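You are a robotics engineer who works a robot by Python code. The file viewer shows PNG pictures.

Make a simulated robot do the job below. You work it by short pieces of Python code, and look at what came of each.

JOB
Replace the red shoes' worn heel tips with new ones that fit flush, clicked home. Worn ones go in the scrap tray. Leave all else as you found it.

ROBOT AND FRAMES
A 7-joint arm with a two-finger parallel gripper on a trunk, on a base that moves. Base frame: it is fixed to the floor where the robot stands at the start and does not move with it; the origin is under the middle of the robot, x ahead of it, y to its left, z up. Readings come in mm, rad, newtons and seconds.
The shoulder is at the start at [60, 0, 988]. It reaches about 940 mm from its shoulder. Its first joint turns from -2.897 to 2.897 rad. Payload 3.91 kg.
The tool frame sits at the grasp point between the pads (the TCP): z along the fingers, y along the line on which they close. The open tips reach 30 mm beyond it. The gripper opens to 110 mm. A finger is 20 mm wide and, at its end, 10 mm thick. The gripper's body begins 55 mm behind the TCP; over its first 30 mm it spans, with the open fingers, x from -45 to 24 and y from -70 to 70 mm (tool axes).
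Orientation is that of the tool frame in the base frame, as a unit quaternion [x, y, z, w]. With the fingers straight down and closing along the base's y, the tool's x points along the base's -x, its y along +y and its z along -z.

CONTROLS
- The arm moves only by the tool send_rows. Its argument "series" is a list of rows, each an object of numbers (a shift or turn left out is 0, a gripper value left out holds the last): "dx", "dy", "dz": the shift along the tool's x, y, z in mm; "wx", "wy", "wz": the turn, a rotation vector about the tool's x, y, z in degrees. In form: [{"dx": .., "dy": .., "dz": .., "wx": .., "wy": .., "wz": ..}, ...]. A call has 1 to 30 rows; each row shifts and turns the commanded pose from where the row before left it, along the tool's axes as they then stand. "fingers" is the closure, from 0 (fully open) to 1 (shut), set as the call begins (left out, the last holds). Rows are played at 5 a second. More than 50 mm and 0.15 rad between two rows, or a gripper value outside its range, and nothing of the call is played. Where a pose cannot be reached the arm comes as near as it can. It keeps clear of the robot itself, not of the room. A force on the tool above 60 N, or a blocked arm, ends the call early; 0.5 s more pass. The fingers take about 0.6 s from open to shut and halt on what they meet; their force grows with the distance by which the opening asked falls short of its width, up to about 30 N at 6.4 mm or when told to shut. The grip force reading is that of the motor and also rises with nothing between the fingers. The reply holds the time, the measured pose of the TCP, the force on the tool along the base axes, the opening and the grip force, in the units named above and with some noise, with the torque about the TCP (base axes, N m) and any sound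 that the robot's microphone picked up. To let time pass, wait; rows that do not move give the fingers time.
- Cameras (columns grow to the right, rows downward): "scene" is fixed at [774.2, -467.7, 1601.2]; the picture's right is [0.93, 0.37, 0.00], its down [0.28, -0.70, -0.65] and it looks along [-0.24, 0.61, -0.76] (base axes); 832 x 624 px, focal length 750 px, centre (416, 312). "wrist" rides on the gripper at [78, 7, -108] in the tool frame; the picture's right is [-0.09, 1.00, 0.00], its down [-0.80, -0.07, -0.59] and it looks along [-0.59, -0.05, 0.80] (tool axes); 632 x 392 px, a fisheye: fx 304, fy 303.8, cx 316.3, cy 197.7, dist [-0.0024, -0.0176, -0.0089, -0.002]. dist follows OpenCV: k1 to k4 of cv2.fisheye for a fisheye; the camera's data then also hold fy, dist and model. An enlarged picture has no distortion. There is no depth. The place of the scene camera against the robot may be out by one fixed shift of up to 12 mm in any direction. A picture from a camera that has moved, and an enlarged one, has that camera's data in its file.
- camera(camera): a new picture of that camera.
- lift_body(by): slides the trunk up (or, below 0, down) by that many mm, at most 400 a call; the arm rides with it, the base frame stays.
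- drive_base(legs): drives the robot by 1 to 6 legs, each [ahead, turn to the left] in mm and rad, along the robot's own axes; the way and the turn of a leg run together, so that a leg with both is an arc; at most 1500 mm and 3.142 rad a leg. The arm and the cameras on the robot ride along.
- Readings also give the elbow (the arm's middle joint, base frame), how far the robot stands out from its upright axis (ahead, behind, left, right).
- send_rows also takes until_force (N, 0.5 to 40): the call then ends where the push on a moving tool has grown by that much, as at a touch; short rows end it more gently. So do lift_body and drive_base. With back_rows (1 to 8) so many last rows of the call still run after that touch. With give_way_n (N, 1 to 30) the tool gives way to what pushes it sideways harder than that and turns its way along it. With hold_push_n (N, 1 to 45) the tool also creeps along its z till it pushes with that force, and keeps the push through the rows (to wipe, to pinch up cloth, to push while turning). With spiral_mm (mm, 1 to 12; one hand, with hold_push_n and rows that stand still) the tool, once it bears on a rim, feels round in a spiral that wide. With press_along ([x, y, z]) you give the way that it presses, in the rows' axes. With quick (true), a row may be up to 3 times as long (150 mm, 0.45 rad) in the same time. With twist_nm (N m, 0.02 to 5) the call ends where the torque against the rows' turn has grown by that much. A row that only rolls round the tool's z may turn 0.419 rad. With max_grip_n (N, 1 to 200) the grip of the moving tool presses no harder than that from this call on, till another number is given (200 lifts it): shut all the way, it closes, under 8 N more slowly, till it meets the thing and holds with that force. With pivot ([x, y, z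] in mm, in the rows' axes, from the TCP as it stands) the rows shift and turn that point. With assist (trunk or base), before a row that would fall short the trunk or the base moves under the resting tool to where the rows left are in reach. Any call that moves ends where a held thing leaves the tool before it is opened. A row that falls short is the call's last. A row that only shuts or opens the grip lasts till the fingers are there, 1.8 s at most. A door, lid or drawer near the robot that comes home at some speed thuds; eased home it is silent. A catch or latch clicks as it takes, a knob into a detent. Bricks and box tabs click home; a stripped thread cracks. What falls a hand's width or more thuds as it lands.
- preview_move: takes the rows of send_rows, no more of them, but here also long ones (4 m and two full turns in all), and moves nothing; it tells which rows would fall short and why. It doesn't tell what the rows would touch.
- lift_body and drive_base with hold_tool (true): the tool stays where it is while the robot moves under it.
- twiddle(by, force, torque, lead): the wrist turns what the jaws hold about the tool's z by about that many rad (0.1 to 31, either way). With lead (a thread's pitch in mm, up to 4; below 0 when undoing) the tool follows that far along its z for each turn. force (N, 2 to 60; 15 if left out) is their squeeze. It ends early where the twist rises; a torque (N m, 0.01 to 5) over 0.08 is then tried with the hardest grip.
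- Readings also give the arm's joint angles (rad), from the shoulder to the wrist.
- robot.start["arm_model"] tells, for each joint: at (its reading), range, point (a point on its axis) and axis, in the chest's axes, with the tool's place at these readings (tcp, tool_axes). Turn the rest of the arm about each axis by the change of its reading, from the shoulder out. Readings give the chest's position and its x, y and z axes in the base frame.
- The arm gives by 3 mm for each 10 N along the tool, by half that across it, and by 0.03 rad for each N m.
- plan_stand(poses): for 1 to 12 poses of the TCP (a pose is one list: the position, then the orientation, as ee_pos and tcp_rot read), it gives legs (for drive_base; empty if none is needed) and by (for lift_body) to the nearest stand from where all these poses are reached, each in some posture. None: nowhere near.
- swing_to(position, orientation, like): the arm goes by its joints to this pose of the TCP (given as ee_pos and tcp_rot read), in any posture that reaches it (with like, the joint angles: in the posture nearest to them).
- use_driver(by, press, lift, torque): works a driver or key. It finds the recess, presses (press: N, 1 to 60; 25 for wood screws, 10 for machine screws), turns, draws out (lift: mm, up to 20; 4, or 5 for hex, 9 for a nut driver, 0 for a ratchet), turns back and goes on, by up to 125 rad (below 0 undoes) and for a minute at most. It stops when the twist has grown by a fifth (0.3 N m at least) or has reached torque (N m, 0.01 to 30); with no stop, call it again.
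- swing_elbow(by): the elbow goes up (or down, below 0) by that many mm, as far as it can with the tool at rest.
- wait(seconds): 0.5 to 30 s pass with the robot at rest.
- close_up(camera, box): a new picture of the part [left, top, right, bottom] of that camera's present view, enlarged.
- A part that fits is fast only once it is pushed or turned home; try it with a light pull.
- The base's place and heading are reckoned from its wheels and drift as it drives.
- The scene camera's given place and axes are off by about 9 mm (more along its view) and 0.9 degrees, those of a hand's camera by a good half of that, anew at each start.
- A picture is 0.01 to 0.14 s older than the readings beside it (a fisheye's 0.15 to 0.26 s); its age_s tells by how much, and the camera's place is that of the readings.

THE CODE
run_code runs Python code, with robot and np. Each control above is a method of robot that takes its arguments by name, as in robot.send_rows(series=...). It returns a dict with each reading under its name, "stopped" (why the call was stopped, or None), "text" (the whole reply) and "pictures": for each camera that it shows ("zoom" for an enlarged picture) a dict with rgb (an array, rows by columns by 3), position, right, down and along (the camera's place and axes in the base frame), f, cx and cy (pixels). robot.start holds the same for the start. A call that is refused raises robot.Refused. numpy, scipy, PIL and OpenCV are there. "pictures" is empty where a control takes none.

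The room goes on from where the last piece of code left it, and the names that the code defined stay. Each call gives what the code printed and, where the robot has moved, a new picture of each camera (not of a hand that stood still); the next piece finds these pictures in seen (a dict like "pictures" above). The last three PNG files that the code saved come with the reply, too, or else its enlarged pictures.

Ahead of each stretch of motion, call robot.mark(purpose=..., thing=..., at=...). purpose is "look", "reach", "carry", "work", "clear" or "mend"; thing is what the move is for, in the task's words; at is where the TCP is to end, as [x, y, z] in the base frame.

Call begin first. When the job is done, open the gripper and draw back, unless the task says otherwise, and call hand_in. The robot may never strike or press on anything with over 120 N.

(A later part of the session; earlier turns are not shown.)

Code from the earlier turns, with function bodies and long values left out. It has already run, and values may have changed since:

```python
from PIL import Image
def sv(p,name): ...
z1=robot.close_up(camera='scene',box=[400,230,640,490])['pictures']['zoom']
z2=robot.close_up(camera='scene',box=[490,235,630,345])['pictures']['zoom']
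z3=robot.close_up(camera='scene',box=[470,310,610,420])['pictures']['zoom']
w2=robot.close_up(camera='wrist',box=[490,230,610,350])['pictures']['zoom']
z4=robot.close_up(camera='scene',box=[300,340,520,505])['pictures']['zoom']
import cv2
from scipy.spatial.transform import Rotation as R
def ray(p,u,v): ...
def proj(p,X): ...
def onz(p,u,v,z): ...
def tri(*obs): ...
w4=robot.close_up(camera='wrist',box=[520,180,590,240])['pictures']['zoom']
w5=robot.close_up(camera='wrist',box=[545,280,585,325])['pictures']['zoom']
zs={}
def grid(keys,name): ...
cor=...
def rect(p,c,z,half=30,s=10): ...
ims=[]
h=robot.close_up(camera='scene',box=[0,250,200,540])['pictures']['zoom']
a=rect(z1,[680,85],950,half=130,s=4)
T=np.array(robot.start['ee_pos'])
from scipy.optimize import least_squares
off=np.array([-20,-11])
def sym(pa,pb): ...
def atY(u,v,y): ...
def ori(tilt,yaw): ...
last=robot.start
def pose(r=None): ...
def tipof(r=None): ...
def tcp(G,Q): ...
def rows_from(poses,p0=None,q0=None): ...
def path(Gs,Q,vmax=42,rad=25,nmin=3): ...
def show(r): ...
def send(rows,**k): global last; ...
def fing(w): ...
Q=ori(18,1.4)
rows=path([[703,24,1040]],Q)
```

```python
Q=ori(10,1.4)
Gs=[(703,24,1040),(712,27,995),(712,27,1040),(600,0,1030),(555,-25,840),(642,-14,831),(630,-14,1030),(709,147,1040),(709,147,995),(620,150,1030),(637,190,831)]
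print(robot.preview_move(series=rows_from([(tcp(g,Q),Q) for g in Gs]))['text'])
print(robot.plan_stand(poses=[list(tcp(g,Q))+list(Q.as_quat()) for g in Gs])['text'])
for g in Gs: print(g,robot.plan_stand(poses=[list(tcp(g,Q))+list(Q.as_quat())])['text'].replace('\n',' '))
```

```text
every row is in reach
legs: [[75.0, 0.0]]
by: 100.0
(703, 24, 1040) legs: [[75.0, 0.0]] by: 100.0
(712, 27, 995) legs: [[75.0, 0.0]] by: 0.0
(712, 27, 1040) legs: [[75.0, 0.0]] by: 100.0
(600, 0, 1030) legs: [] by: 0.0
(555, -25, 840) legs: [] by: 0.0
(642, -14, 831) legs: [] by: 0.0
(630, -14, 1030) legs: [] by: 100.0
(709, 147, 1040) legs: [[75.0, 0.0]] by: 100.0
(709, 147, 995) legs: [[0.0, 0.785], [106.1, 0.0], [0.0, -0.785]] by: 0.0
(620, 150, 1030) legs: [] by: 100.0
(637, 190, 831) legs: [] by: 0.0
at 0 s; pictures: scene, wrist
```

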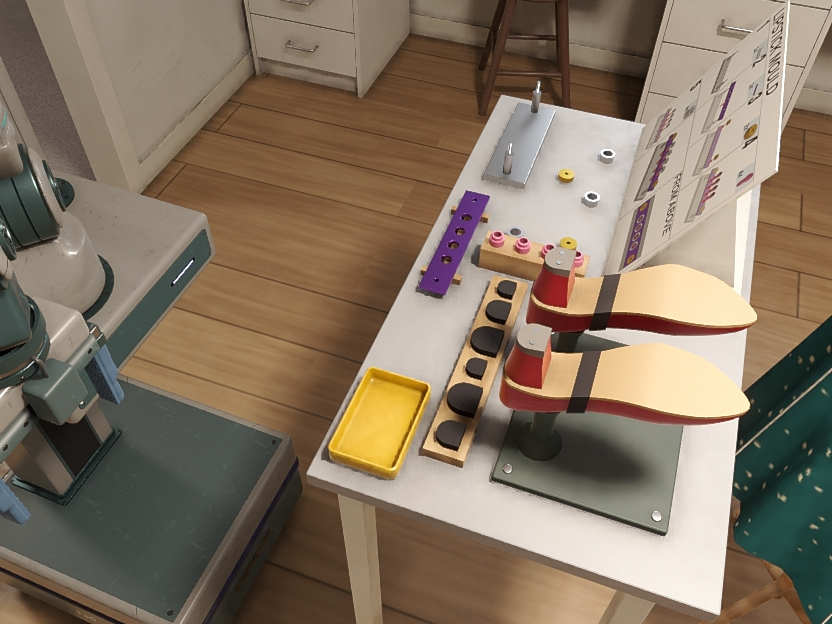

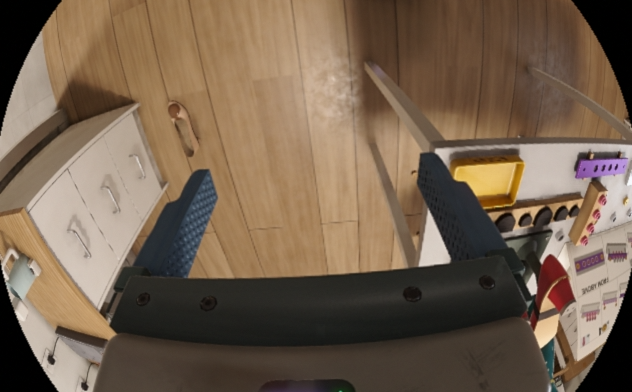

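```python
G=[707,25,1035]
robot.mark(purpose='reach',thing='worn heel tip of the near red shoe',at=list(map(float,tcp(G,Q))))
r=send(path([[640,-10,1045],G],Q,rad=60),fingers=fing(50))
print(r['text'])
```

```text
stopped None | tip [ 707.3   24.7 1034.3] | F [-0.7, 0.4, 0.5] M [0.01, 0.04, -0.01] | w 50.0 0.1 | t 3.5
clock: 3.5
ee_pos: [702.2, 24.6, 1063.9]
tcp_rot: [-0.013, 0.996, 0.0, 0.086]
wrist_force: [-0.7, 0.4, 0.5]
moment: [0.01, 0.04, -0.01]
grip_width: 50.0
grip_force: 0.1
joint angles: [0.077, 0.642, 0.222, 1.058, -0.15, 1.283, 0.094]
elbow: [317.5, -14.4, 1268.5]
joints allow a turn about the tool's z of: [3.142, -3.316]
trunk travel left (down, up): [-433.0, 177.0]
robot x, y, heading: [3.1, 0.1, -0.002]
stands out: [737.0, 250.0, 258.0, 258.0]
chest position: [0.2, -0.2, 987.3]
chest axes: [[1.0, 0.0, -0.0001], [0.0, 1.0, 0.0], [0.0001, 0.0, 1.0]]
at 4 s; pictures: scene, wrist
```

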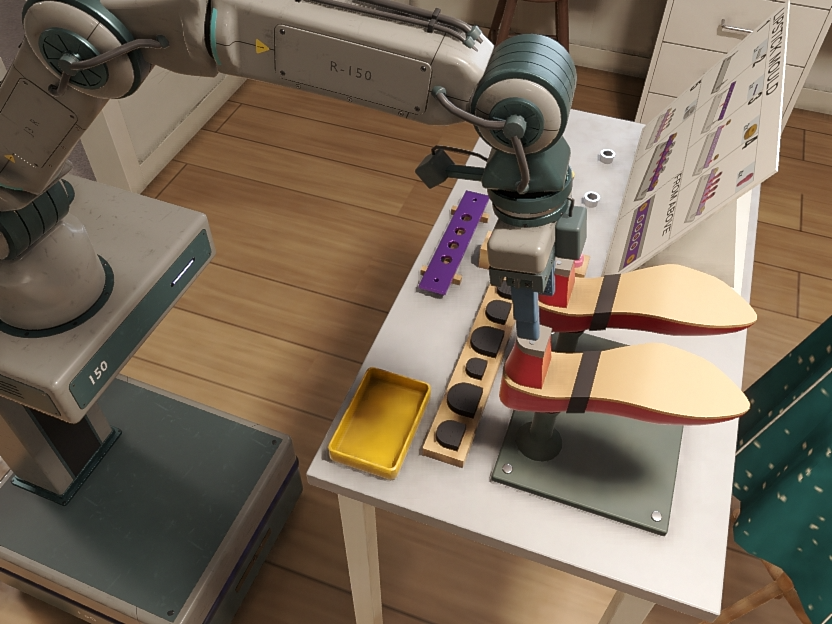

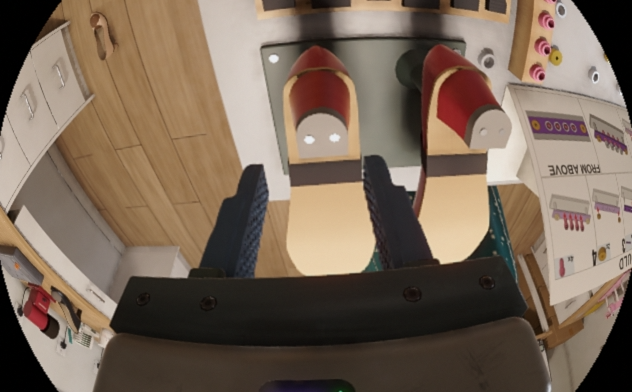

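```python
def cu(cam,box,name=None):
    p=robot.close_up(camera=cam,box=box)['pictures']['zoom']
    if name: sv(p,name)
    return p
r1=last
p1a=cu('wrist',[240,70,400,230],'a.png')
p1b=cu('wrist',[455,95,525,165],'b.png')
s1=cu('scene',[485,290,575,370],'c.png')
for z in (p1a,p1b,s1): print({k:(v if k!='rgb' else v.shape) for k,v in z.items()})
```

```text
{'position': array([ 607.8,   29.4, 1157.6]), 'right': array([0.063, 0.998, 0.014]), 'down': array([ 0.689, -0.053,  0.722]), 'along': array([ 0.722, -0.036, -0.691]), 'f': 1098.3, 'cx': 300.6, 'cy': 508.7, 'age_s': 0.216, 'rgb': (632, 632, 3)}
{'position': array([ 607.8,   29.4, 1157.6]), 'right': array([0.063, 0.998, 0.014]), 'down': array([ 0.689, -0.053,  0.722]), 'along': array([ 0.722, -0.036, -0.691]), 'f': 1658.3, 'cx': -818.9, 'cy': 769.6, 'age_s': 0.216, 'rgb': (632, 632, 3)}
{'position': array([ 774.2, -467.7, 1601.2]), 'right': array([0.93 , 0.367, 0.   ]), 'down': array([ 0.278, -0.704, -0.653]), 'along': array([-0.24 ,  0.608, -0.757]), 'f': 5852.7, 'cx': -473.2, 'cy': 171.6, 'age_s': 0.104, 'rgb': (624, 832, 3)}
at 4 s; pictures: a.png, b.png, c.png
```

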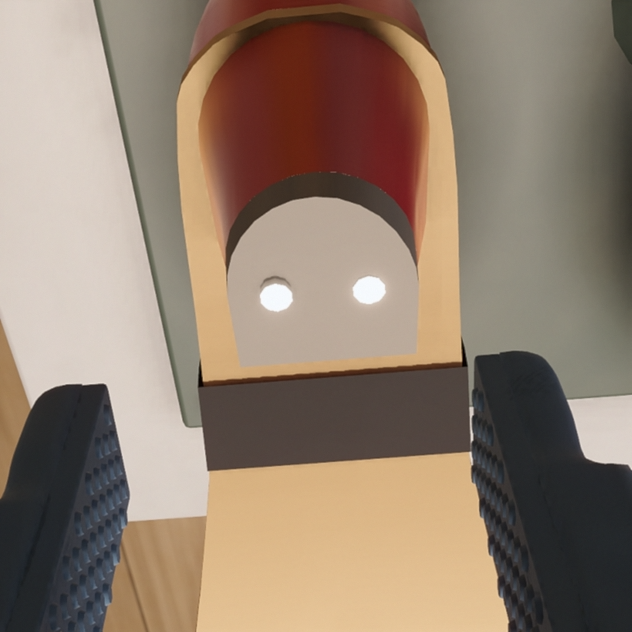

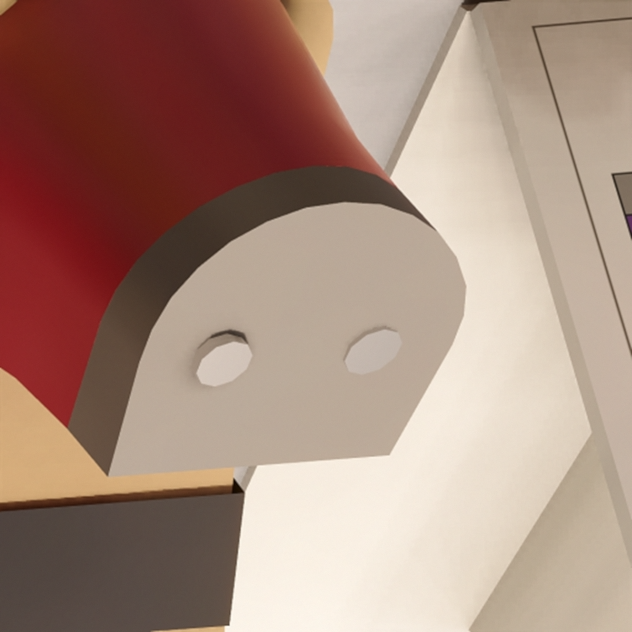

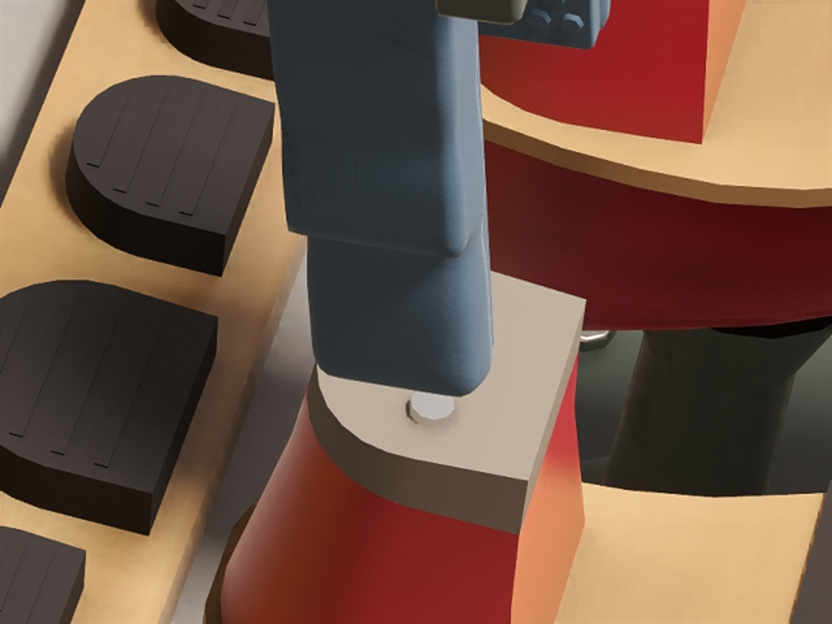

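```python
def axes(p): return np.array([p['right'],p['down'],p['along']],float).T
def orth(M):
    U,_,V=np.linalg.svd(M);return U@V
w0=robot.start['pictures']['wrist'];s0=robot.start['pictures']['scene']
def mount(p,r):
    P,q=pose(r);return q.inv().apply(p['position']-P),q.inv().as_matrix()@orth(axes(p))
m0=mount(w0,robot.start);m1=mount(p1a,r1);print(m0,m1)
Mt=(m0[0]+m1[0])/2;MR=orth(m0[1]+m1[1])
def toolpose(p):
    Rm=orth(axes(p))@MR.T;return p['position']-Rm@Mt,Rm
def iswrist(p): return abs(p['position'][2]-1601.2)>1
def fix(p,x):
    A=orth(axes(p));o=dict(p);d=x[6:12] if iswrist(p) else x[0:6]
    o['position']=p['position']+A@d[:3];A=A@R.from_rotvec(d[3:],degrees=True).as_matrix()
    o['right'],o['down'],o['along']=A.T;return o
OBS=[] # name, picture, u, v
def ob(n,p,u,v): OBS.append((n,p,u,v))
for n,a,b,c in [('Bpn',(1245-832,951-624),(314,349),(224,361)),('Bpf',(1288-832,828-624),(382,348),(374,351)),('Bn',cor['B'][0],(252,380),(109,476)),('Bnb',cor['B'][2],(211,339),(68,426))]:
    ob(n,zs['B'],*a);ob(n,w5,*b);ob(n,p1b,*c)
ob('Bf',zs['B'],*cor['B'][1]);ob('Bf',p1b,390,454)
for n,a,c in [('Apn',(391,970-624),(276,297)),('Apf',(442,821-624),(369,290)),('An',cor['A'][0],(240,366)),('Af',cor['A'][1],(416,353))]:
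    ob(n,zs['A'],*a);ob(n,p1a,*c)
ob('t6n',zs['t6'],*cor['t6'][0]);ob('t6n',w4,397,350)
ob('t5n',zs['t5'],*cor['t5'][0]);ob('t5n',w4,267,366)
ob('t5f',zs['t5'],*cor['t5'][1]);ob('t5f',w4,355,360)
ob('t5nb',zs['t5'],*cor['t5'][2]);ob('t5nb',w4,244,350)
ob('rackc',z2,42,227);ob('rackc',w4,536,249)
ob('ph',z1,215,119);ob('ph',w4,551,87)
ob('sign',s0,778,170);ob('sign',w2,425,250)
FOBS=[] # picture, wrist picture of that pose, sx, y, u, v
FOBS+=[(p1a,p1a,1,-25,107,385),(p1a,p1a,1,25,475,356),(p1a,p1a,-1,-25,129,494),(p1a,p1a,-1,25,472,462),(s1,p1a,-1,25,592,47),(h,w0,-1,55,255,332),
 (w0,w0,1,-55,209,170),(w0,w0,1,55,420,153)]
def solve(verbose=True):
    global X,PT
    names=sorted({o[0] for o in OBS})
    names=[n for n in names if len([o for o in OBS if o[0]==n])>1]
    init=np.concatenate([tri(*[o[1:] for o in OBS if o[0]==n])[0] for n in names])
    def err(p,u,v,P):
        o,d=ray(p,u,v);e=(P-o);L=e@d;e=e-L*d
        s=np.hypot(0.15,L*np.hypot(1.5/p['f'],0.0006));return np.array([e@p['right'],e@p['down']])/s
    def res(x):
        pts=dict(zip(names,x[15:].reshape(-1,3)))
        r=[x[0:3]/7,x[3:6]/.55,x[6:9]/3,x[9:12]/.3,[(x[12]-9)/1.5,x[13]/.5,x[14]/.5]]
        for n,p,u,v in OBS:
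            if n in pts: r.append(err(fix(p,x),u,v,pts[n]))
        for p,pw,sx,y,u,v in FOBS:
            t,Rm=toolpose(pw);r.append(err(fix(p,x),u,v,t+Rm@[sx*x[12],y+np.sign(y)*x[14],30+x[13]])/1.5)
        return np.concatenate(r)
    s=least_squares(res,np.r_[np.zeros(12),9,0,0,init],loss='soft_l1')
    X=s.x;PT=dict(zip(names,X[15:].reshape(-1,3)))
    sd=np.sqrt(np.diag(np.linalg.inv(s.jac.T@s.jac)))
    if verbose:
        print('scene',X[:6],'wrist',X[6:12],'fing',X[12:15],'rms',np.sqrt(np.mean(s.fun**2)).round(2),'max',np.abs(s.fun).max().round(1))
        for i,n in enumerate(names): print(n,PT[n].round(1),sd[15+3*i:18+3*i].round(1))
        print('finger res',s.fun[-2*len(FOBS):].round(1))
    return s
s=solve()
```

```text
(array([  77.1,    6. , -108.5]), array([[-0.087, -0.802, -0.591],
       [ 0.996, -0.07 , -0.051],
       [-0.   , -0.593,  0.805]])) (array([  76.788,    7.034, -108.481]), array([[-0.09 , -0.801, -0.591],
       [ 0.996, -0.073, -0.053],
       [-0.001, -0.594,  0.805]]))
scene [-0.368  3.127 10.787 -0.094  0.344 -0.367] wrist [ 0.392 -8.302 -1.345 -0.038  0.241  0.177] fing [ 9.266 -0.052  0.706] rms 0.62 max 4.6
Af [726.3  46.4 995.7] [1.1 0.4 1.4]
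An [727.1  14.4 995.4] [1.1 0.4 1.3]
Apf [711.9  38.1 995.7] [1.  0.4 1.4]
Apn [712.2  22.1 995.6] [1.  0.4 1.3]
Bf [723.  165.6 996.5] [1.4 1.6 1.9]
Bn [723.9 134.  996.3] [1.3 1.2 1.7]
Bnb [724.4 133.6 985.5] [1.3 1.1 1.8]
Bpf [708.7 157.3 996.6] [1.3 1.5 1.9]
Bpn [709.  141.5 996.2] [1.2 1.3 1.8]
ph [538.4 223.1 818.9] [1.7 3.6 3.5]
rackc [610.9 264.1 817.3] [1.8 3.5 3.5]
sign [ 906.6  304.  1064.6] [3.6 6.1 4.4]
t5f [651.6 212.9 827.9] [1.7 2.9 3.1]
t5n [652.4 181.5 827.3] [1.6 2.6 3. ]
t5nb [653.  180.8 817.2] [1.6 2.7 3. ]
t6n [648.1 227.4 827.8] [1.7 3.  3.2]
finger res [-0.1  0.1 -0.4 -0.1  0.4 -0.6  0.4  1.4 -4.6  0.4  0.2  0.1  0.3 -0.2
 -0.  -0.1]
at 4 s; pictures: none, as the robot has not moved
```

```python
def overlay(p,pw,w,name,extra=(),x=None):
    x=X if x is None else x
    im=p['rgb'].copy();pf=fix(p,x);t,Rm=toolpose(pw)
    def L(a,b,c): cv2.line(im,tuple(np.round(proj(pf,a)*8).astype(int).tolist()),tuple(np.round(proj(pf,b)*8).astype(int).tolist()),c,1,cv2.LINE_AA,3)
    for s_ in (-1,1):
        c=[t+Rm@[a,s_*(w/2+b),30] for a,b in [(-9.5,0),(9.5,0),(9.5,10),(-9.5,10)]]
        for i in range(4):
            L(c[i],c[(i+1)%4],(0,255,0) if i else (255,255,0));L(c[i],c[i]-Rm[:,2]*20,(0,255,255))
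    for poly in extra:
        for i in range(len(poly)): L(poly[i],poly[(i+1)%len(poly)],(255,0,255))
    Image.fromarray(im).save(name)
s1b=cu('scene',[480,260,600,365])
overlay(s1b,p1a,50,'a.png');overlay(p1a,p1a,50,'b.png');overlay(h,w0,110,'c.png')
```

```text
at 4 s; pictures: a.png, b.png, c.png
```

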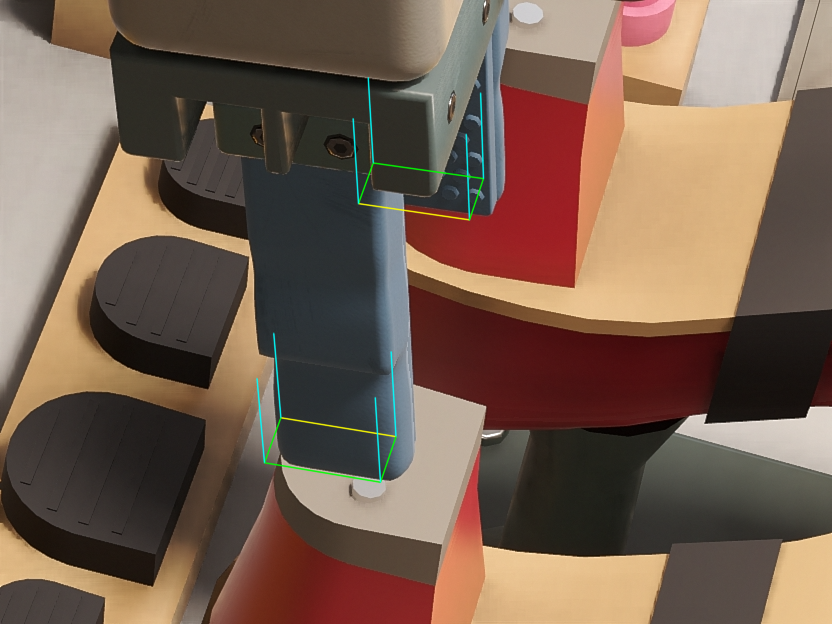

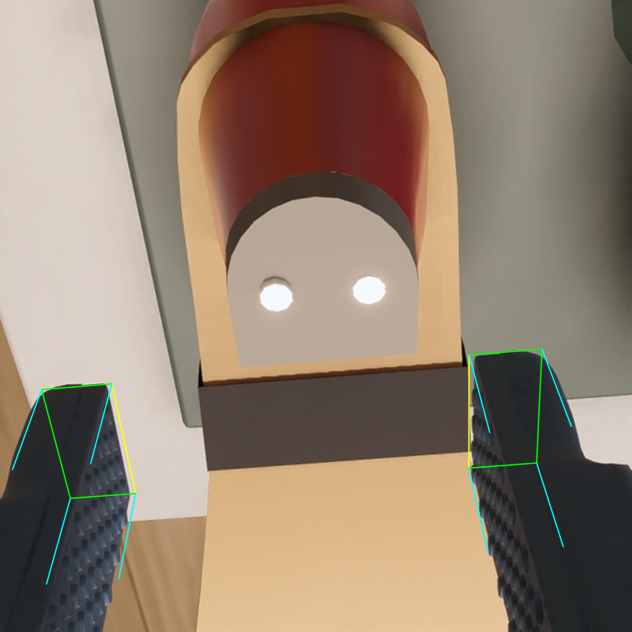

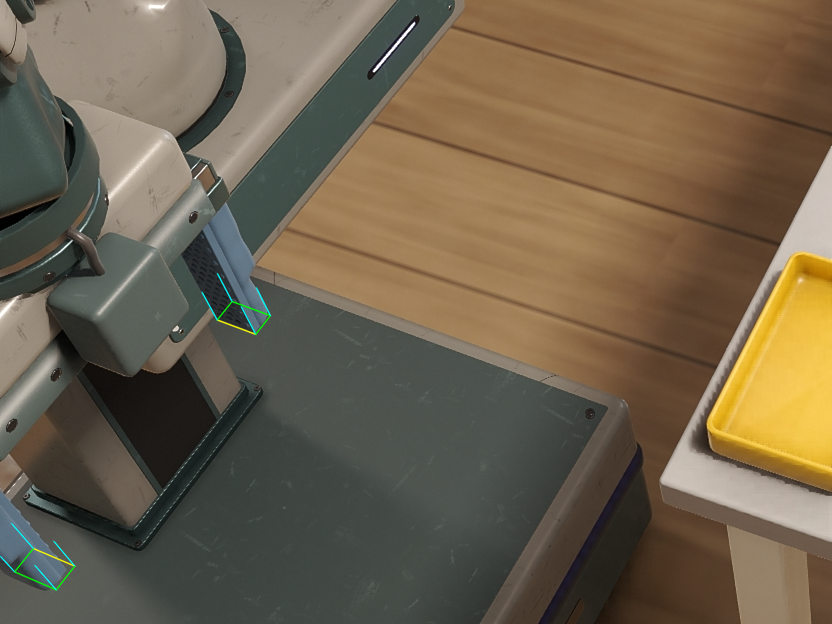

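```python
def pkey(p): return tuple(np.round(p['position']/1.0,1)) 
POSES=[]
def pid(p):
    if not iswrist(p): return None
    for i,c in enumerate(POSES):
        if np.linalg.norm(c-p['position'])<1.5: return i
    POSES.append(p['position'].copy());return len(POSES)-1
pid(w0);pid(p1a)
NP=16
def fix(p,x):
    A=orth(axes(p));o=dict(p);i=pid(p)
    d=x[0:6] if i is None else x[6:12]
    pos=p['position']+A@d[:3];A=A@R.from_rotvec(d[3:],degrees=True).as_matrix()
    if i is not None and i<NP:
        e=x[15+6*i:21+6*i];t,_=toolpose(p);E=R.from_rotvec(e[3:],degrees=True).as_matrix()
        pos=t+e[:3]+E@(pos-t);A=E@A
    o['position']=pos;o['right'],o['down'],o['along']=A.T;return o
def toolfix(p,x):
    t,Rm=toolpose(p);i=pid(p)
    if i>=NP: return t,Rm
    e=x[15+6*i:21+6*i];return t+e[:3],R.from_rotvec(e[3:],degrees=True).as_matrix()@Rm
CONS=[]
def solve(verbose=True):
    global X,PT,NP
    for o in OBS: pid(o[1])
    for o in FOBS: pid(o[1])
    NP=len(POSES);n0=15+6*NP
    names=sorted({o[0] for o in OBS})
    names=[n for n in names if len([o for o in OBS if o[0]==n])>1]
    init=np.concatenate([tri(*[o[1:] for o in OBS if o[0]==n])[0] for n in names])
    sp=np.tile([.3,.3,.3,.08,.08,.08],NP);sp[:6]=[2,2,2,.3,.3,.3]
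    def err(p,u,v,P):
        o,d=ray(p,u,v);e=(P-o);L=e@d;e=e-L*d
        s=np.hypot(0.15,L*np.hypot(1.5/p['f'],0.0003));return np.array([e@p['right'],e@p['down']])/s
    def res(x):
        pts=dict(zip(names,x[n0:].reshape(-1,3)));C={}
        def F(p):
            if id(p) not in C: C[id(p)]=fix(p,x)
            return C[id(p)]
        r=[x[0:3]/8,x[3:6]/.6,x[6:9]/4,x[9:12]/.4,[(x[12]-9.5)/1,x[13]/.5,x[14]/.7],x[15:n0]/sp]
        for c in CONS: r.append(np.atleast_1d(c(pts)))
        for n,p,u,v in OBS:
            if n in pts: r.append(err(F(p),u,v,pts[n]))
        for p,pw,sx,y,u,v in FOBS:
            t,Rm=toolfix(pw,x);r.append(err(F(p),u,v,t+Rm@[sx*x[12],y+np.sign(y)*x[14],30+x[13]])/1.3)
        return np.concatenate(r)
    s=least_squares(res,np.r_[np.zeros(12),9.5,0,0,np.zeros(6*NP),init],method='lm')
    X=s.x;PT=dict(zip(names,X[n0:].reshape(-1,3)))
    sd=np.sqrt(np.diag(np.linalg.inv(s.jac.T@s.jac)))
    if verbose:
        print('scene',X[:6],'wrist',X[6:12],'fing',X[12:15],'rms',np.sqrt(np.mean(s.fun**2)).round(2),'max',np.abs(s.fun).max().round(1))
        print(X[15:n0].reshape(-1,6).round(2))
        for i,n in enumerate(names): print(n,PT[n].round(1),sd[n0+3*i:n0+3+3*i].round(1))
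        print('finger res',s.fun[-2*len(FOBS):].round(1))
    return s
s=solve()
overlay(s1b,p1a,50,'a.png')
```

```text
scene [-5.286  5.751 14.848  0.165  0.61  -0.486] wrist [ 1.07  -6.795 -4.463  0.436 -0.017 -0.035] fing [ 9.516 -0.062  1.366] rms 0.58 max 2.6
[[ 0.13 -0.38  0.84  0.27 -0.11  0.03]
 [ 0.01  0.    0.   -0.03  0.02 -0.  ]]
Af [724.2  46.1 997.1] [0.6 0.5 0.9]
An [725.   14.  996.9] [0.6 0.5 0.9]
Apf [709.9  37.8 997.1] [0.6 0.5 0.9]
Apn [710.2  21.8 997.1] [0.6 0.5 0.9]
Bf [721.  165.8 997.4] [0.9 1.6 1.5]
Bn [721.8 134.1 997.3] [0.8 1.2 1.3]
Bnb [722.3 133.7 986.5] [0.8 1.2 1.3]
Bpf [706.7 157.6 997.5] [0.8 1.5 1.4]
Bpn [706.9 141.7 997.3] [0.8 1.3 1.3]
ph [536.9 226.5 818.3] [1.8 3.6 3.4]
rackc [609.4 267.4 816.8] [1.8 3.6 3.3]
sign [ 904.2  304.7 1065.5] [3.3 6.2 4.2]
t5f [650.1 215.7 827.7] [1.6 3.  2.9]
t5n [650.8 184.  827.2] [1.6 2.7 2.7]
t5nb [651.5 183.5 817. ] [1.6 2.8 2.8]
t6n [646.5 230.3 827.6] [1.7 3.1 2.9]
finger res [-0.2 -0.1  0.2  0.   0.5 -0.5  1.2  2.4 -2.6  2.1  0.1 -0.2  0.9 -0.4
 -0.3  0. ]
at 4 s; pictures: a.png
```

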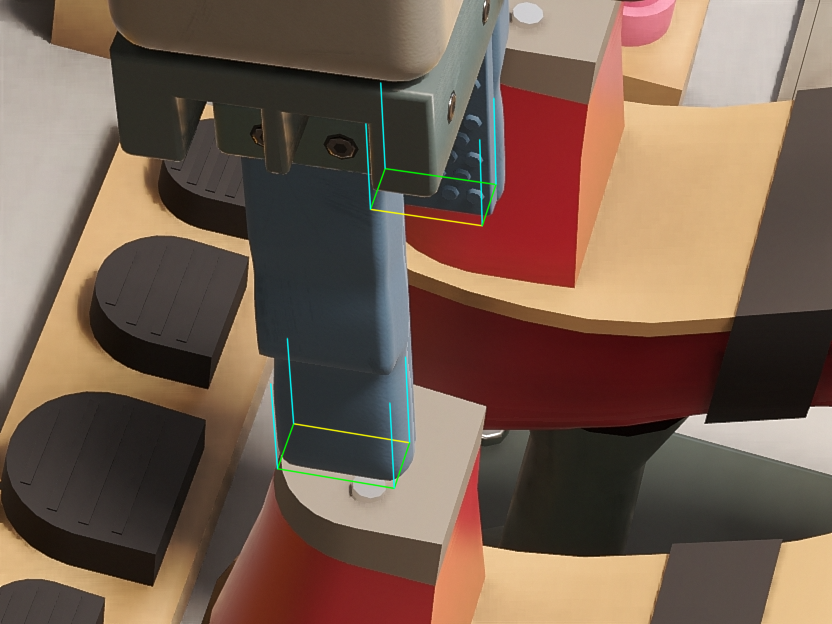

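```python
for i in range(5):
    p=robot.camera(camera='wrist');print([k for k in p if k!='pictures'] if i==0 else '');p=p['pictures']['wrist'];print(p['position'],p['along'].tolist(),p['right'].tolist(),p['age_s'])
p1c=cu('wrist',[240,70,400,230]);print(np.abs(p1c['rgb'].astype(int)-p1a['rgb']).mean())
fl=cu('wrist',[235,155,285,205]);fr=cu('wrist',[350,145,400,195])
Image.fromarray((np.hstack([fl['rgb'],fr['rgb']])/255.).__pow__(.55).__mul__(255).astype('u1')).save('a.png')
sf=cu('scene',[525,265,565,295],'b.png')
```

```text
['stopped', 'text', 'taken']
[ 607.8   29.4 1157.6] [0.7217, -0.0358, -0.6913] [0.0627, 0.9979, 0.0137] 0.216

[ 607.8   29.4 1157.6] [0.7217, -0.0358, -0.6913] [0.0627, 0.9979, 0.0137] 0.216

[ 607.8   29.4 1157.6] [0.7217, -0.0358, -0.6913] [0.0627, 0.9979, 0.0137] 0.216

[ 607.8   29.4 1157.6] [0.7217, -0.0358, -0.6913] [0.0627, 0.9979, 0.0137] 0.216

[ 607.8   29.4 1157.6] [0.7217, -0.0358, -0.6913] [0.0627, 0.9979, 0.0137] 0.216
0.814973561929178
at 4 s; pictures: a.png, b.png
```

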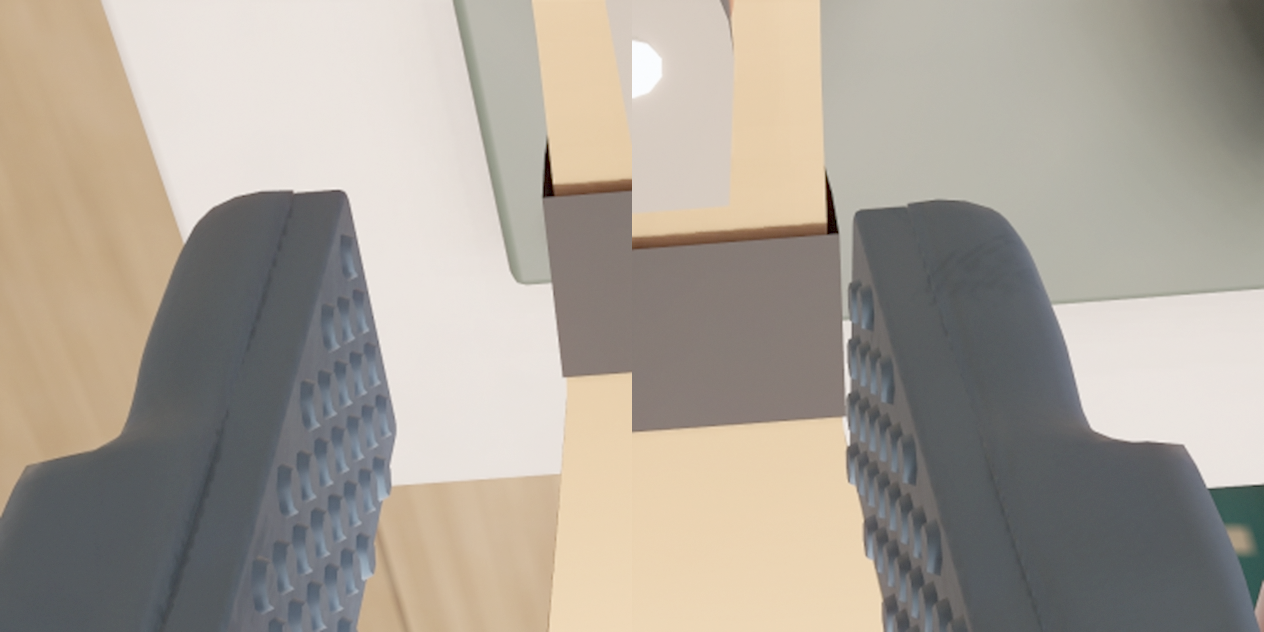

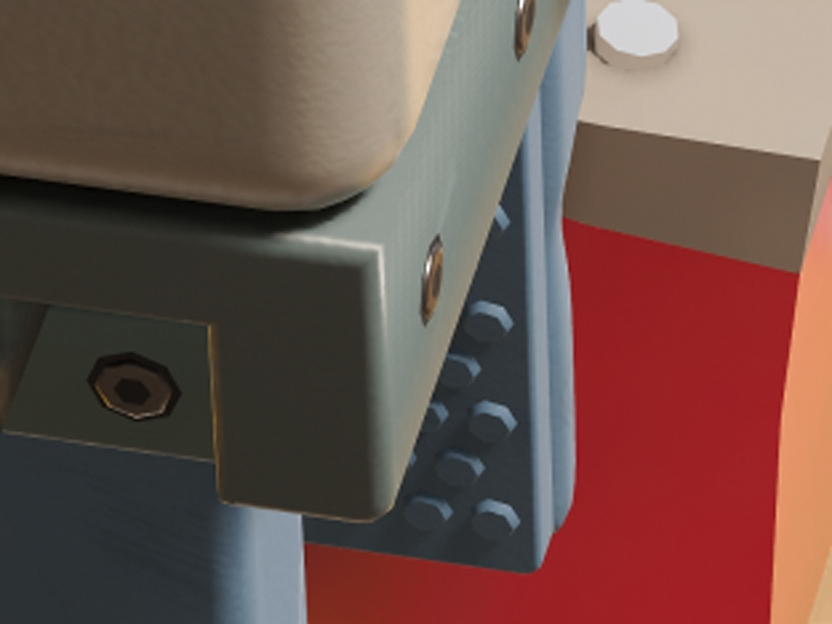

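```python
FOBS[:]=[(fl,p1a,1,-25,346,192),(fl,p1a,-1,-25,397,430),(fr,p1a,1,25,223,211),(sf,p1a,-1,25,540,573),(h,w0,-1,55,255,332),(w0,w0,1,-55,209,170),(w0,w0,1,55,420,153)]
s=solve()
cA=(PT['Apn']+PT['Apf'])/2
G=[cA[0]+1.5,cA[1],cA[2]-7.5]
robot.mark(purpose='reach',thing='worn heel tip of the near red shoe',at=list(map(float,tcp(G,Q))))
r=send(path([[G[0],G[1],1010],G],Q,vmax=16,rad=12))
p2a=cu('wrist',[240,100,400,260],'a.png')
p2b=cu('wrist',[480,140,570,230],'b.png')
s2=cu('scene',[485,300,585,390],'c.png')
```

```text
scene [-3.588  3.975 15.454  0.009  0.476 -0.521] wrist [ 1.106 -7.423 -4.234  0.36  -0.031 -0.228] fing [ 9.956 -0.07   1.34 ] rms 0.48 max 1.9
[[ 0.17 -0.68  1.14  0.28 -0.12 -0.07]
 [ 0.    0.01 -0.01 -0.02  0.01  0.  ]]
Af [724.   46.1 996.7] [0.6 0.5 0.9]
An [724.8  14.  996.7] [0.6 0.5 0.9]
Apf [709.7  37.7 996.7] [0.6 0.5 0.9]
Apn [710.1  21.7 996.8] [0.6 0.5 0.9]
Bf [720.5 165.6 996.6] [0.9 1.5 1.4]
Bn [721.4 134.  996.7] [0.8 1.2 1.3]
Bnb [721.9 133.6 985.8] [0.8 1.2 1.3]
Bpf [706.3 157.4 996.8] [0.8 1.5 1.4]
Bpn [706.6 141.6 996.6] [0.8 1.3 1.3]
ph [536.4 225.4 817.6] [1.8 3.6 3.3]
rackc [608.9 266.3 816.1] [1.8 3.6 3.3]
sign [ 903.3  304.4 1064.6] [3.2 6.1 4.2]
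t5f [649.6 214.8 827. ] [1.6 2.9 2.8]
t5n [650.4 183.2 826.6] [1.6 2.7 2.7]
t5nb [651.  182.6 816.4] [1.6 2.7 2.8]
t6n [646.  229.3 827. ] [1.7 3.1 2.9]
finger res [-0.1 -0.3  0.3  1.   0.5  0.3 -1.8  1.3  0.2 -0.1  0.8 -0.6 -0.1  0.2]
stopped None | tip [712.1  31.  989.3] | F [0.5, -0.5, 0.4] M [0.03, 0.04, -0.01] | w 50.0 0.1 | t 4.8
at 5 s; pictures: scene, wrist, a.png, b.png, c.png
```

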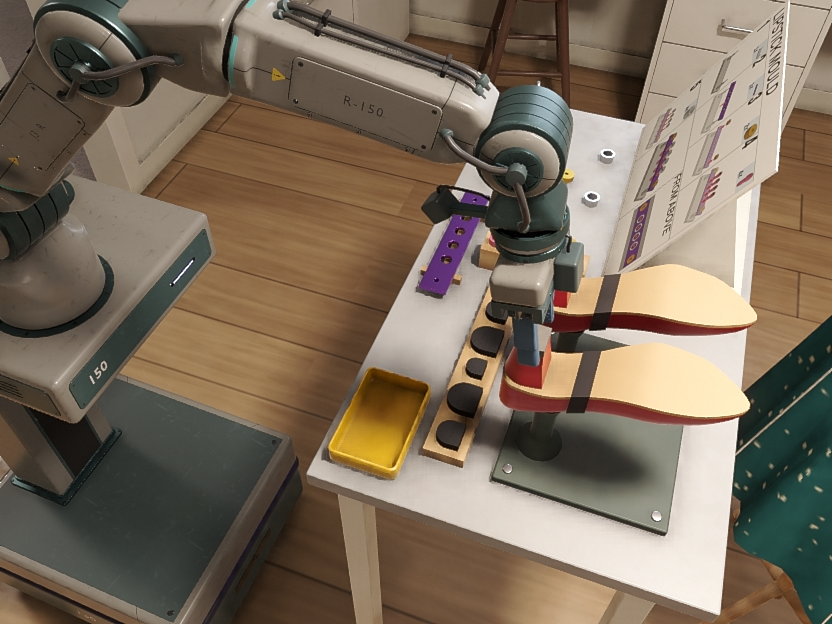

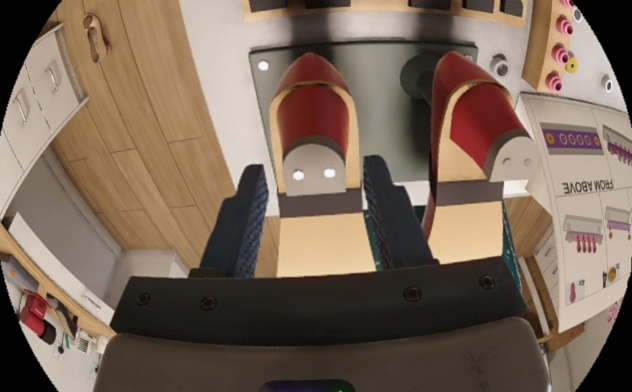

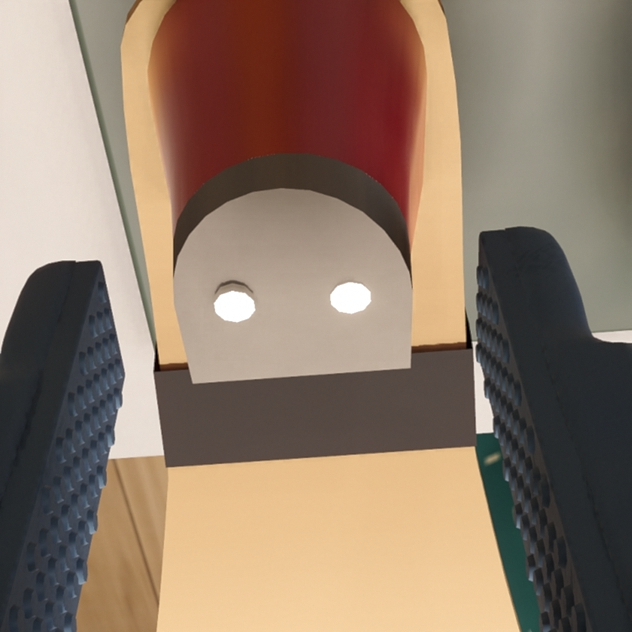

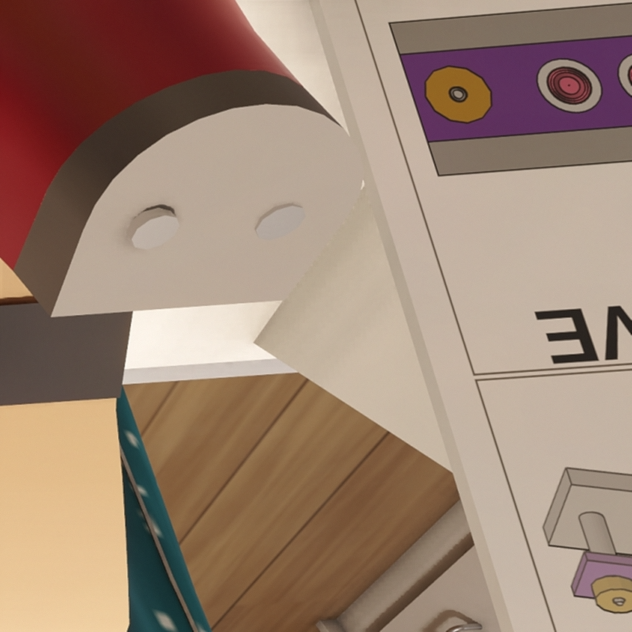

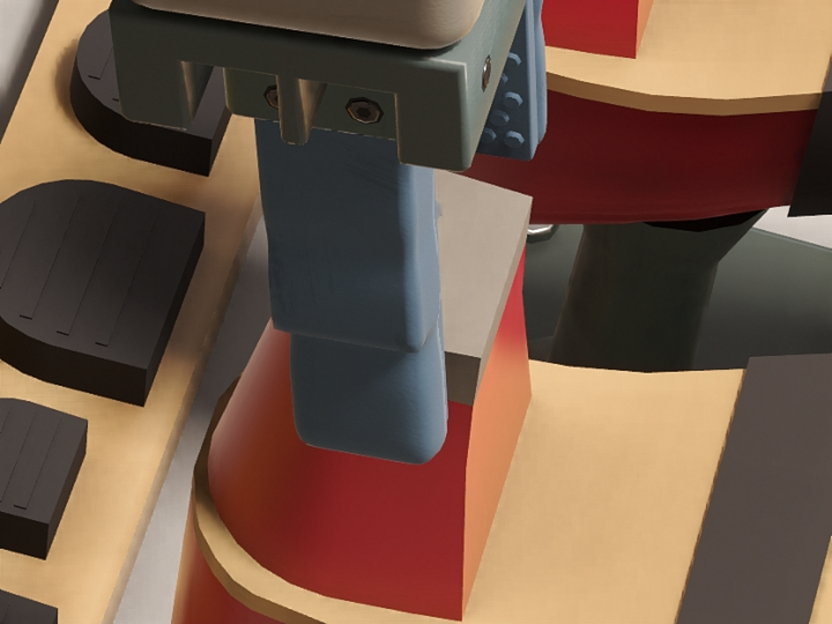

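```python
r2=last
for n,c in [('Apn',(234,306)),('Apf',(350.5,297.5)),('An',(192,383)),('Af',(410,367))]: ob(n,p2a,*c)
for n,c in [('Bpn',(155,231)),('Bpf',(281,222)),('Bn',(53,317)),('Bf',(281,301)),('Bnb',(15,265))]: ob(n,p2b,*c)
FOBS.append((s2,p2a,-1,25,531,160))
s=solve()
print(mount(p2a,r2)[0],Mt)
t,Rm=toolfix(p2a,X);print('tip',t+Rm@[0,0,30], (R.from_matrix(Rm)*Q.inv()).as_rotvec(degrees=True))
```

```text
scene [-9.138 10.303 13.858  0.515  0.785 -0.347] wrist [ 0.42  -4.12  -6.163  1.413  0.261 -0.198] fing [9.818 0.003 1.553] rms 0.82 max 3.5
[[-1.15 -1.41  1.78  0.1  -0.21 -0.07]
 [-0.87  0.29 -0.64 -0.04  0.11  0.08]
 [ 0.91 -0.26  0.63  0.02 -0.04 -0.06]]
Af [722.8  47.2 994.7] [0.5 0.4 0.8]
An [723.5  14.5 995. ] [0.5 0.3 0.7]
Apf [708.4  38.6 995. ] [0.4 0.3 0.8]
Apn [708.7  22.3 995.2] [0.4 0.3 0.7]
Bf [720.  169.8 993.9] [0.7 1.3 1.2]
Bn [720.8 137.4 994. ] [0.6 0.9 1. ]
Bnb [721.1 137.4 982.4] [0.7 1.  1.1]
Bpf [705.5 161.7 993.9] [0.7 1.2 1.2]
Bpn [705.8 145.3 993.9] [0.6 1.1 1.1]
ph [533.6 234.5 812.4] [1.7 3.3 3. ]
rackc [607.  276.2 810.1] [1.7 3.2 2.9]
sign [ 906.1  312.4 1060.6] [3.1 6.1 4.1]
t5f [648.1 223.2 821.2] [1.5 2.6 2.5]
t5n [648.8 190.9 820.8] [1.4 2.4 2.4]
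t5nb [649.4 190.5 810.4] [1.5 2.5 2.4]
t6n [644.5 238.1 821.1] [1.5 2.7 2.6]
finger res [ 0.2 -0.3 -0.1 -0.1 -0.7  0.3 -1.8  0.7  0.5  0.   1.1 -0.6 -0.8  0.1
  2.2 -2. ]
[  77.805    6.163 -109.773] [  76.944    6.517 -108.491]
tip [712.403  30.536 991.399] [-0.051 -0.091  0.067]
at 5 s; pictures: none, as the robot has not moved
```

```python
print(p2a['position'],seen['wrist']['position'])
for i in range(3):
    last=robot.wait(seconds=0.5);show(last)
    p=cu('wrist',[240,100,400,260]);print(last['tcp_rot'],p['position'],p['along'].tolist(),mount(p,last)[0],cv2.phaseCorrelate(p2a['rgb'][150:400,160:440,1].astype('f4'),p['rgb'][150:400,160:440,1].astype('f4')))
```

```text
[ 611.4   34.8 1113.7] [ 611.4   34.8 1113.7]
stopped None | tip [712.2  31.1 989.9] | F [0.4, 0.2, -0.2] M [-0.01, 0.01, 0.04] | w 50.0 0.1 | t 5.3
[-0.013, 0.996, 0.0, 0.087] [ 611.3   34.9 1114.1] [0.7243, -0.0336, -0.6887] [  77.702    6.163 -109.847] ((0.900636629001923, 16.675505341401276), 0.4373067819807265)
stopped None | tip [712.2  31.1 989.9] | F [-0.4, -0.7, 0.2] M [0.01, 0.02, -0.02] | w 50.0 0.1 | t 5.8
[-0.013, 0.996, 0.0, 0.087] [ 611.4   34.9 1114.1] [0.7243, -0.0336, -0.6887] [  77.603    6.161 -109.829] ((0.6300906327555253, 15.520842480714393), 0.36678802914089625)
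stopped None | tip [712.2  31.1 989.9] | F [-0.8, 0.3, 0.2] M [0.01, -0.01, -0.03] | w 50.0 0.0 | t 6.3
[-0.013, 0.996, 0.0, 0.087] [ 611.4   34.9 1114.1] [0.7243, -0.0336, -0.6887] [  77.603    6.161 -109.829] ((0.6389053893070411, 15.63811122585237), 0.3943145357767741)
at 6 s; pictures: scene, wrist, 058_zoom.png, 060_zoom.png, 062_zoom.png
```

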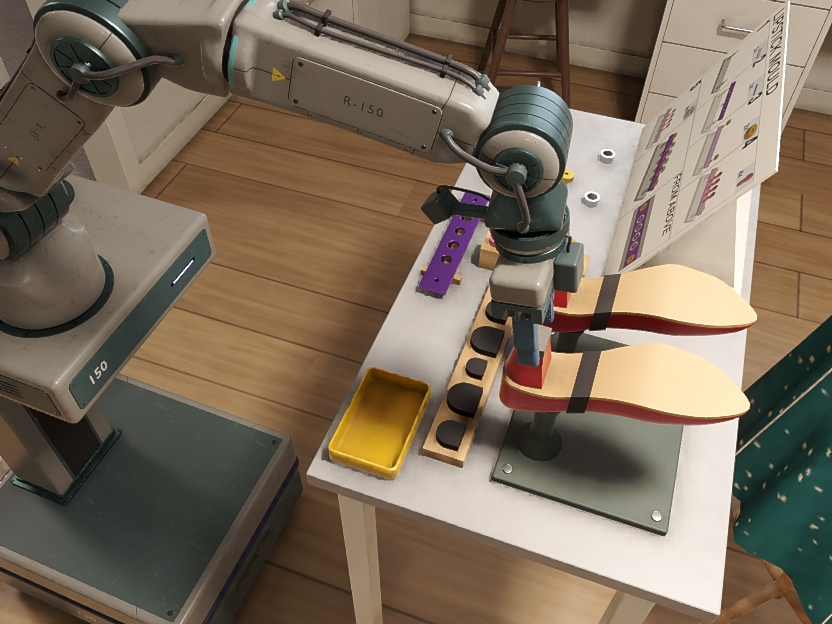

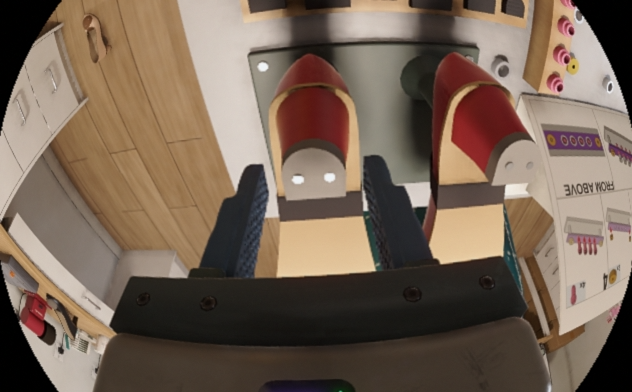

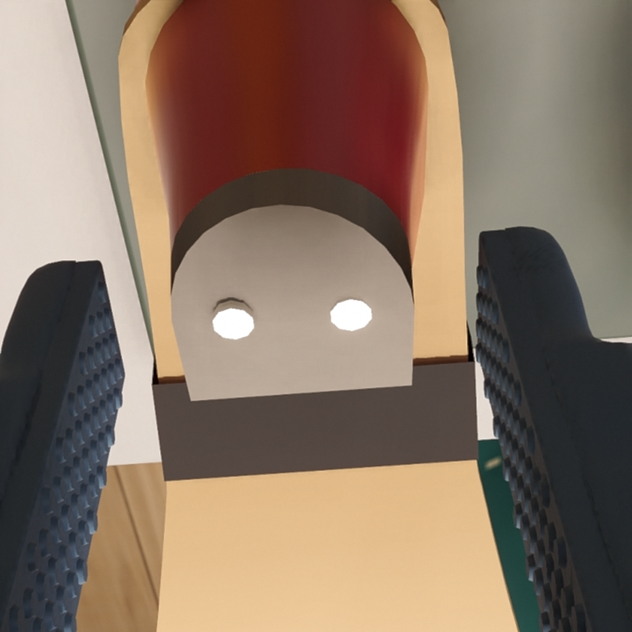

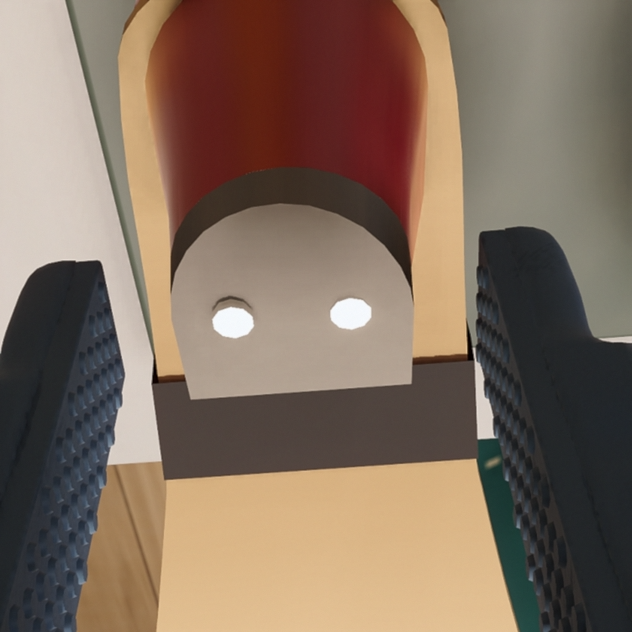

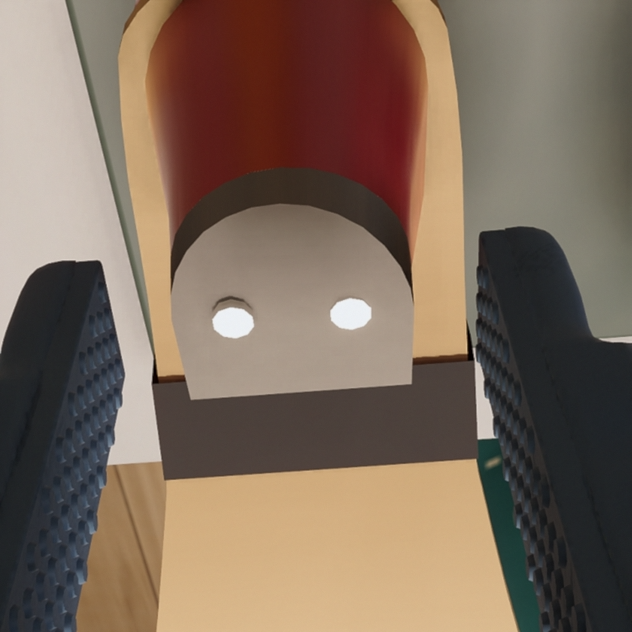

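```python
AM=robot.start['arm_model']
def fk(r):
    Rr=np.eye(3);t=np.zeros(3)
    for q,a,pt,ax in zip(r['joint angles'],AM['at'],AM['point'],AM['axis']):
        ax=np.array(ax)/np.linalg.norm(ax);E=R.from_rotvec(ax*(q-a)).as_matrix();pt=np.array(pt)
        t=t+Rr@(pt-E@pt);Rr=Rr@E
    C=np.array(r['chest axes']).T
    return np.array(r['chest position'])+C@(Rr@AM['tcp']+t),C@Rr@np.array(AM['tool_axes']).T
for r_,p_ in [(robot.start,w0),(r1,p1a),(r2,p2a),(last,p)]:
    t,Rm=fk(r_);print(t.round(1),np.array(r_['ee_pos'])-t,Rm.T@(p_['position']-t))
OBS[:]=[o for o in OBS if o[1] is not p2a and o[1] is not p2b];FOBS.pop();POSES.pop()
p2a=cu('wrist',[270,135,360,225],'a.png')
p2b=cu('wrist',[485,135,545,195],'b.png')
s2=cu('scene',[520,308,570,353],'c.png');r2=last
```

```text
[ 387.  -268.9 1061.9] [-0.377  0.248  0.036] [  77.497    6.202 -108.524]
[ 702.4   25.3 1064.2] [-0.191 -0.702 -0.345] [  77.054    6.566 -108.162]
[ 706.7   29.9 1018.4] [0.333 0.97  0.536] [  77.329    7.169 -110.26 ]
[ 707.    30.9 1019.3] [-0.006  0.146  0.109] [  77.525    6.609 -109.962]
at 6 s; pictures: a.png, b.png, c.png
```

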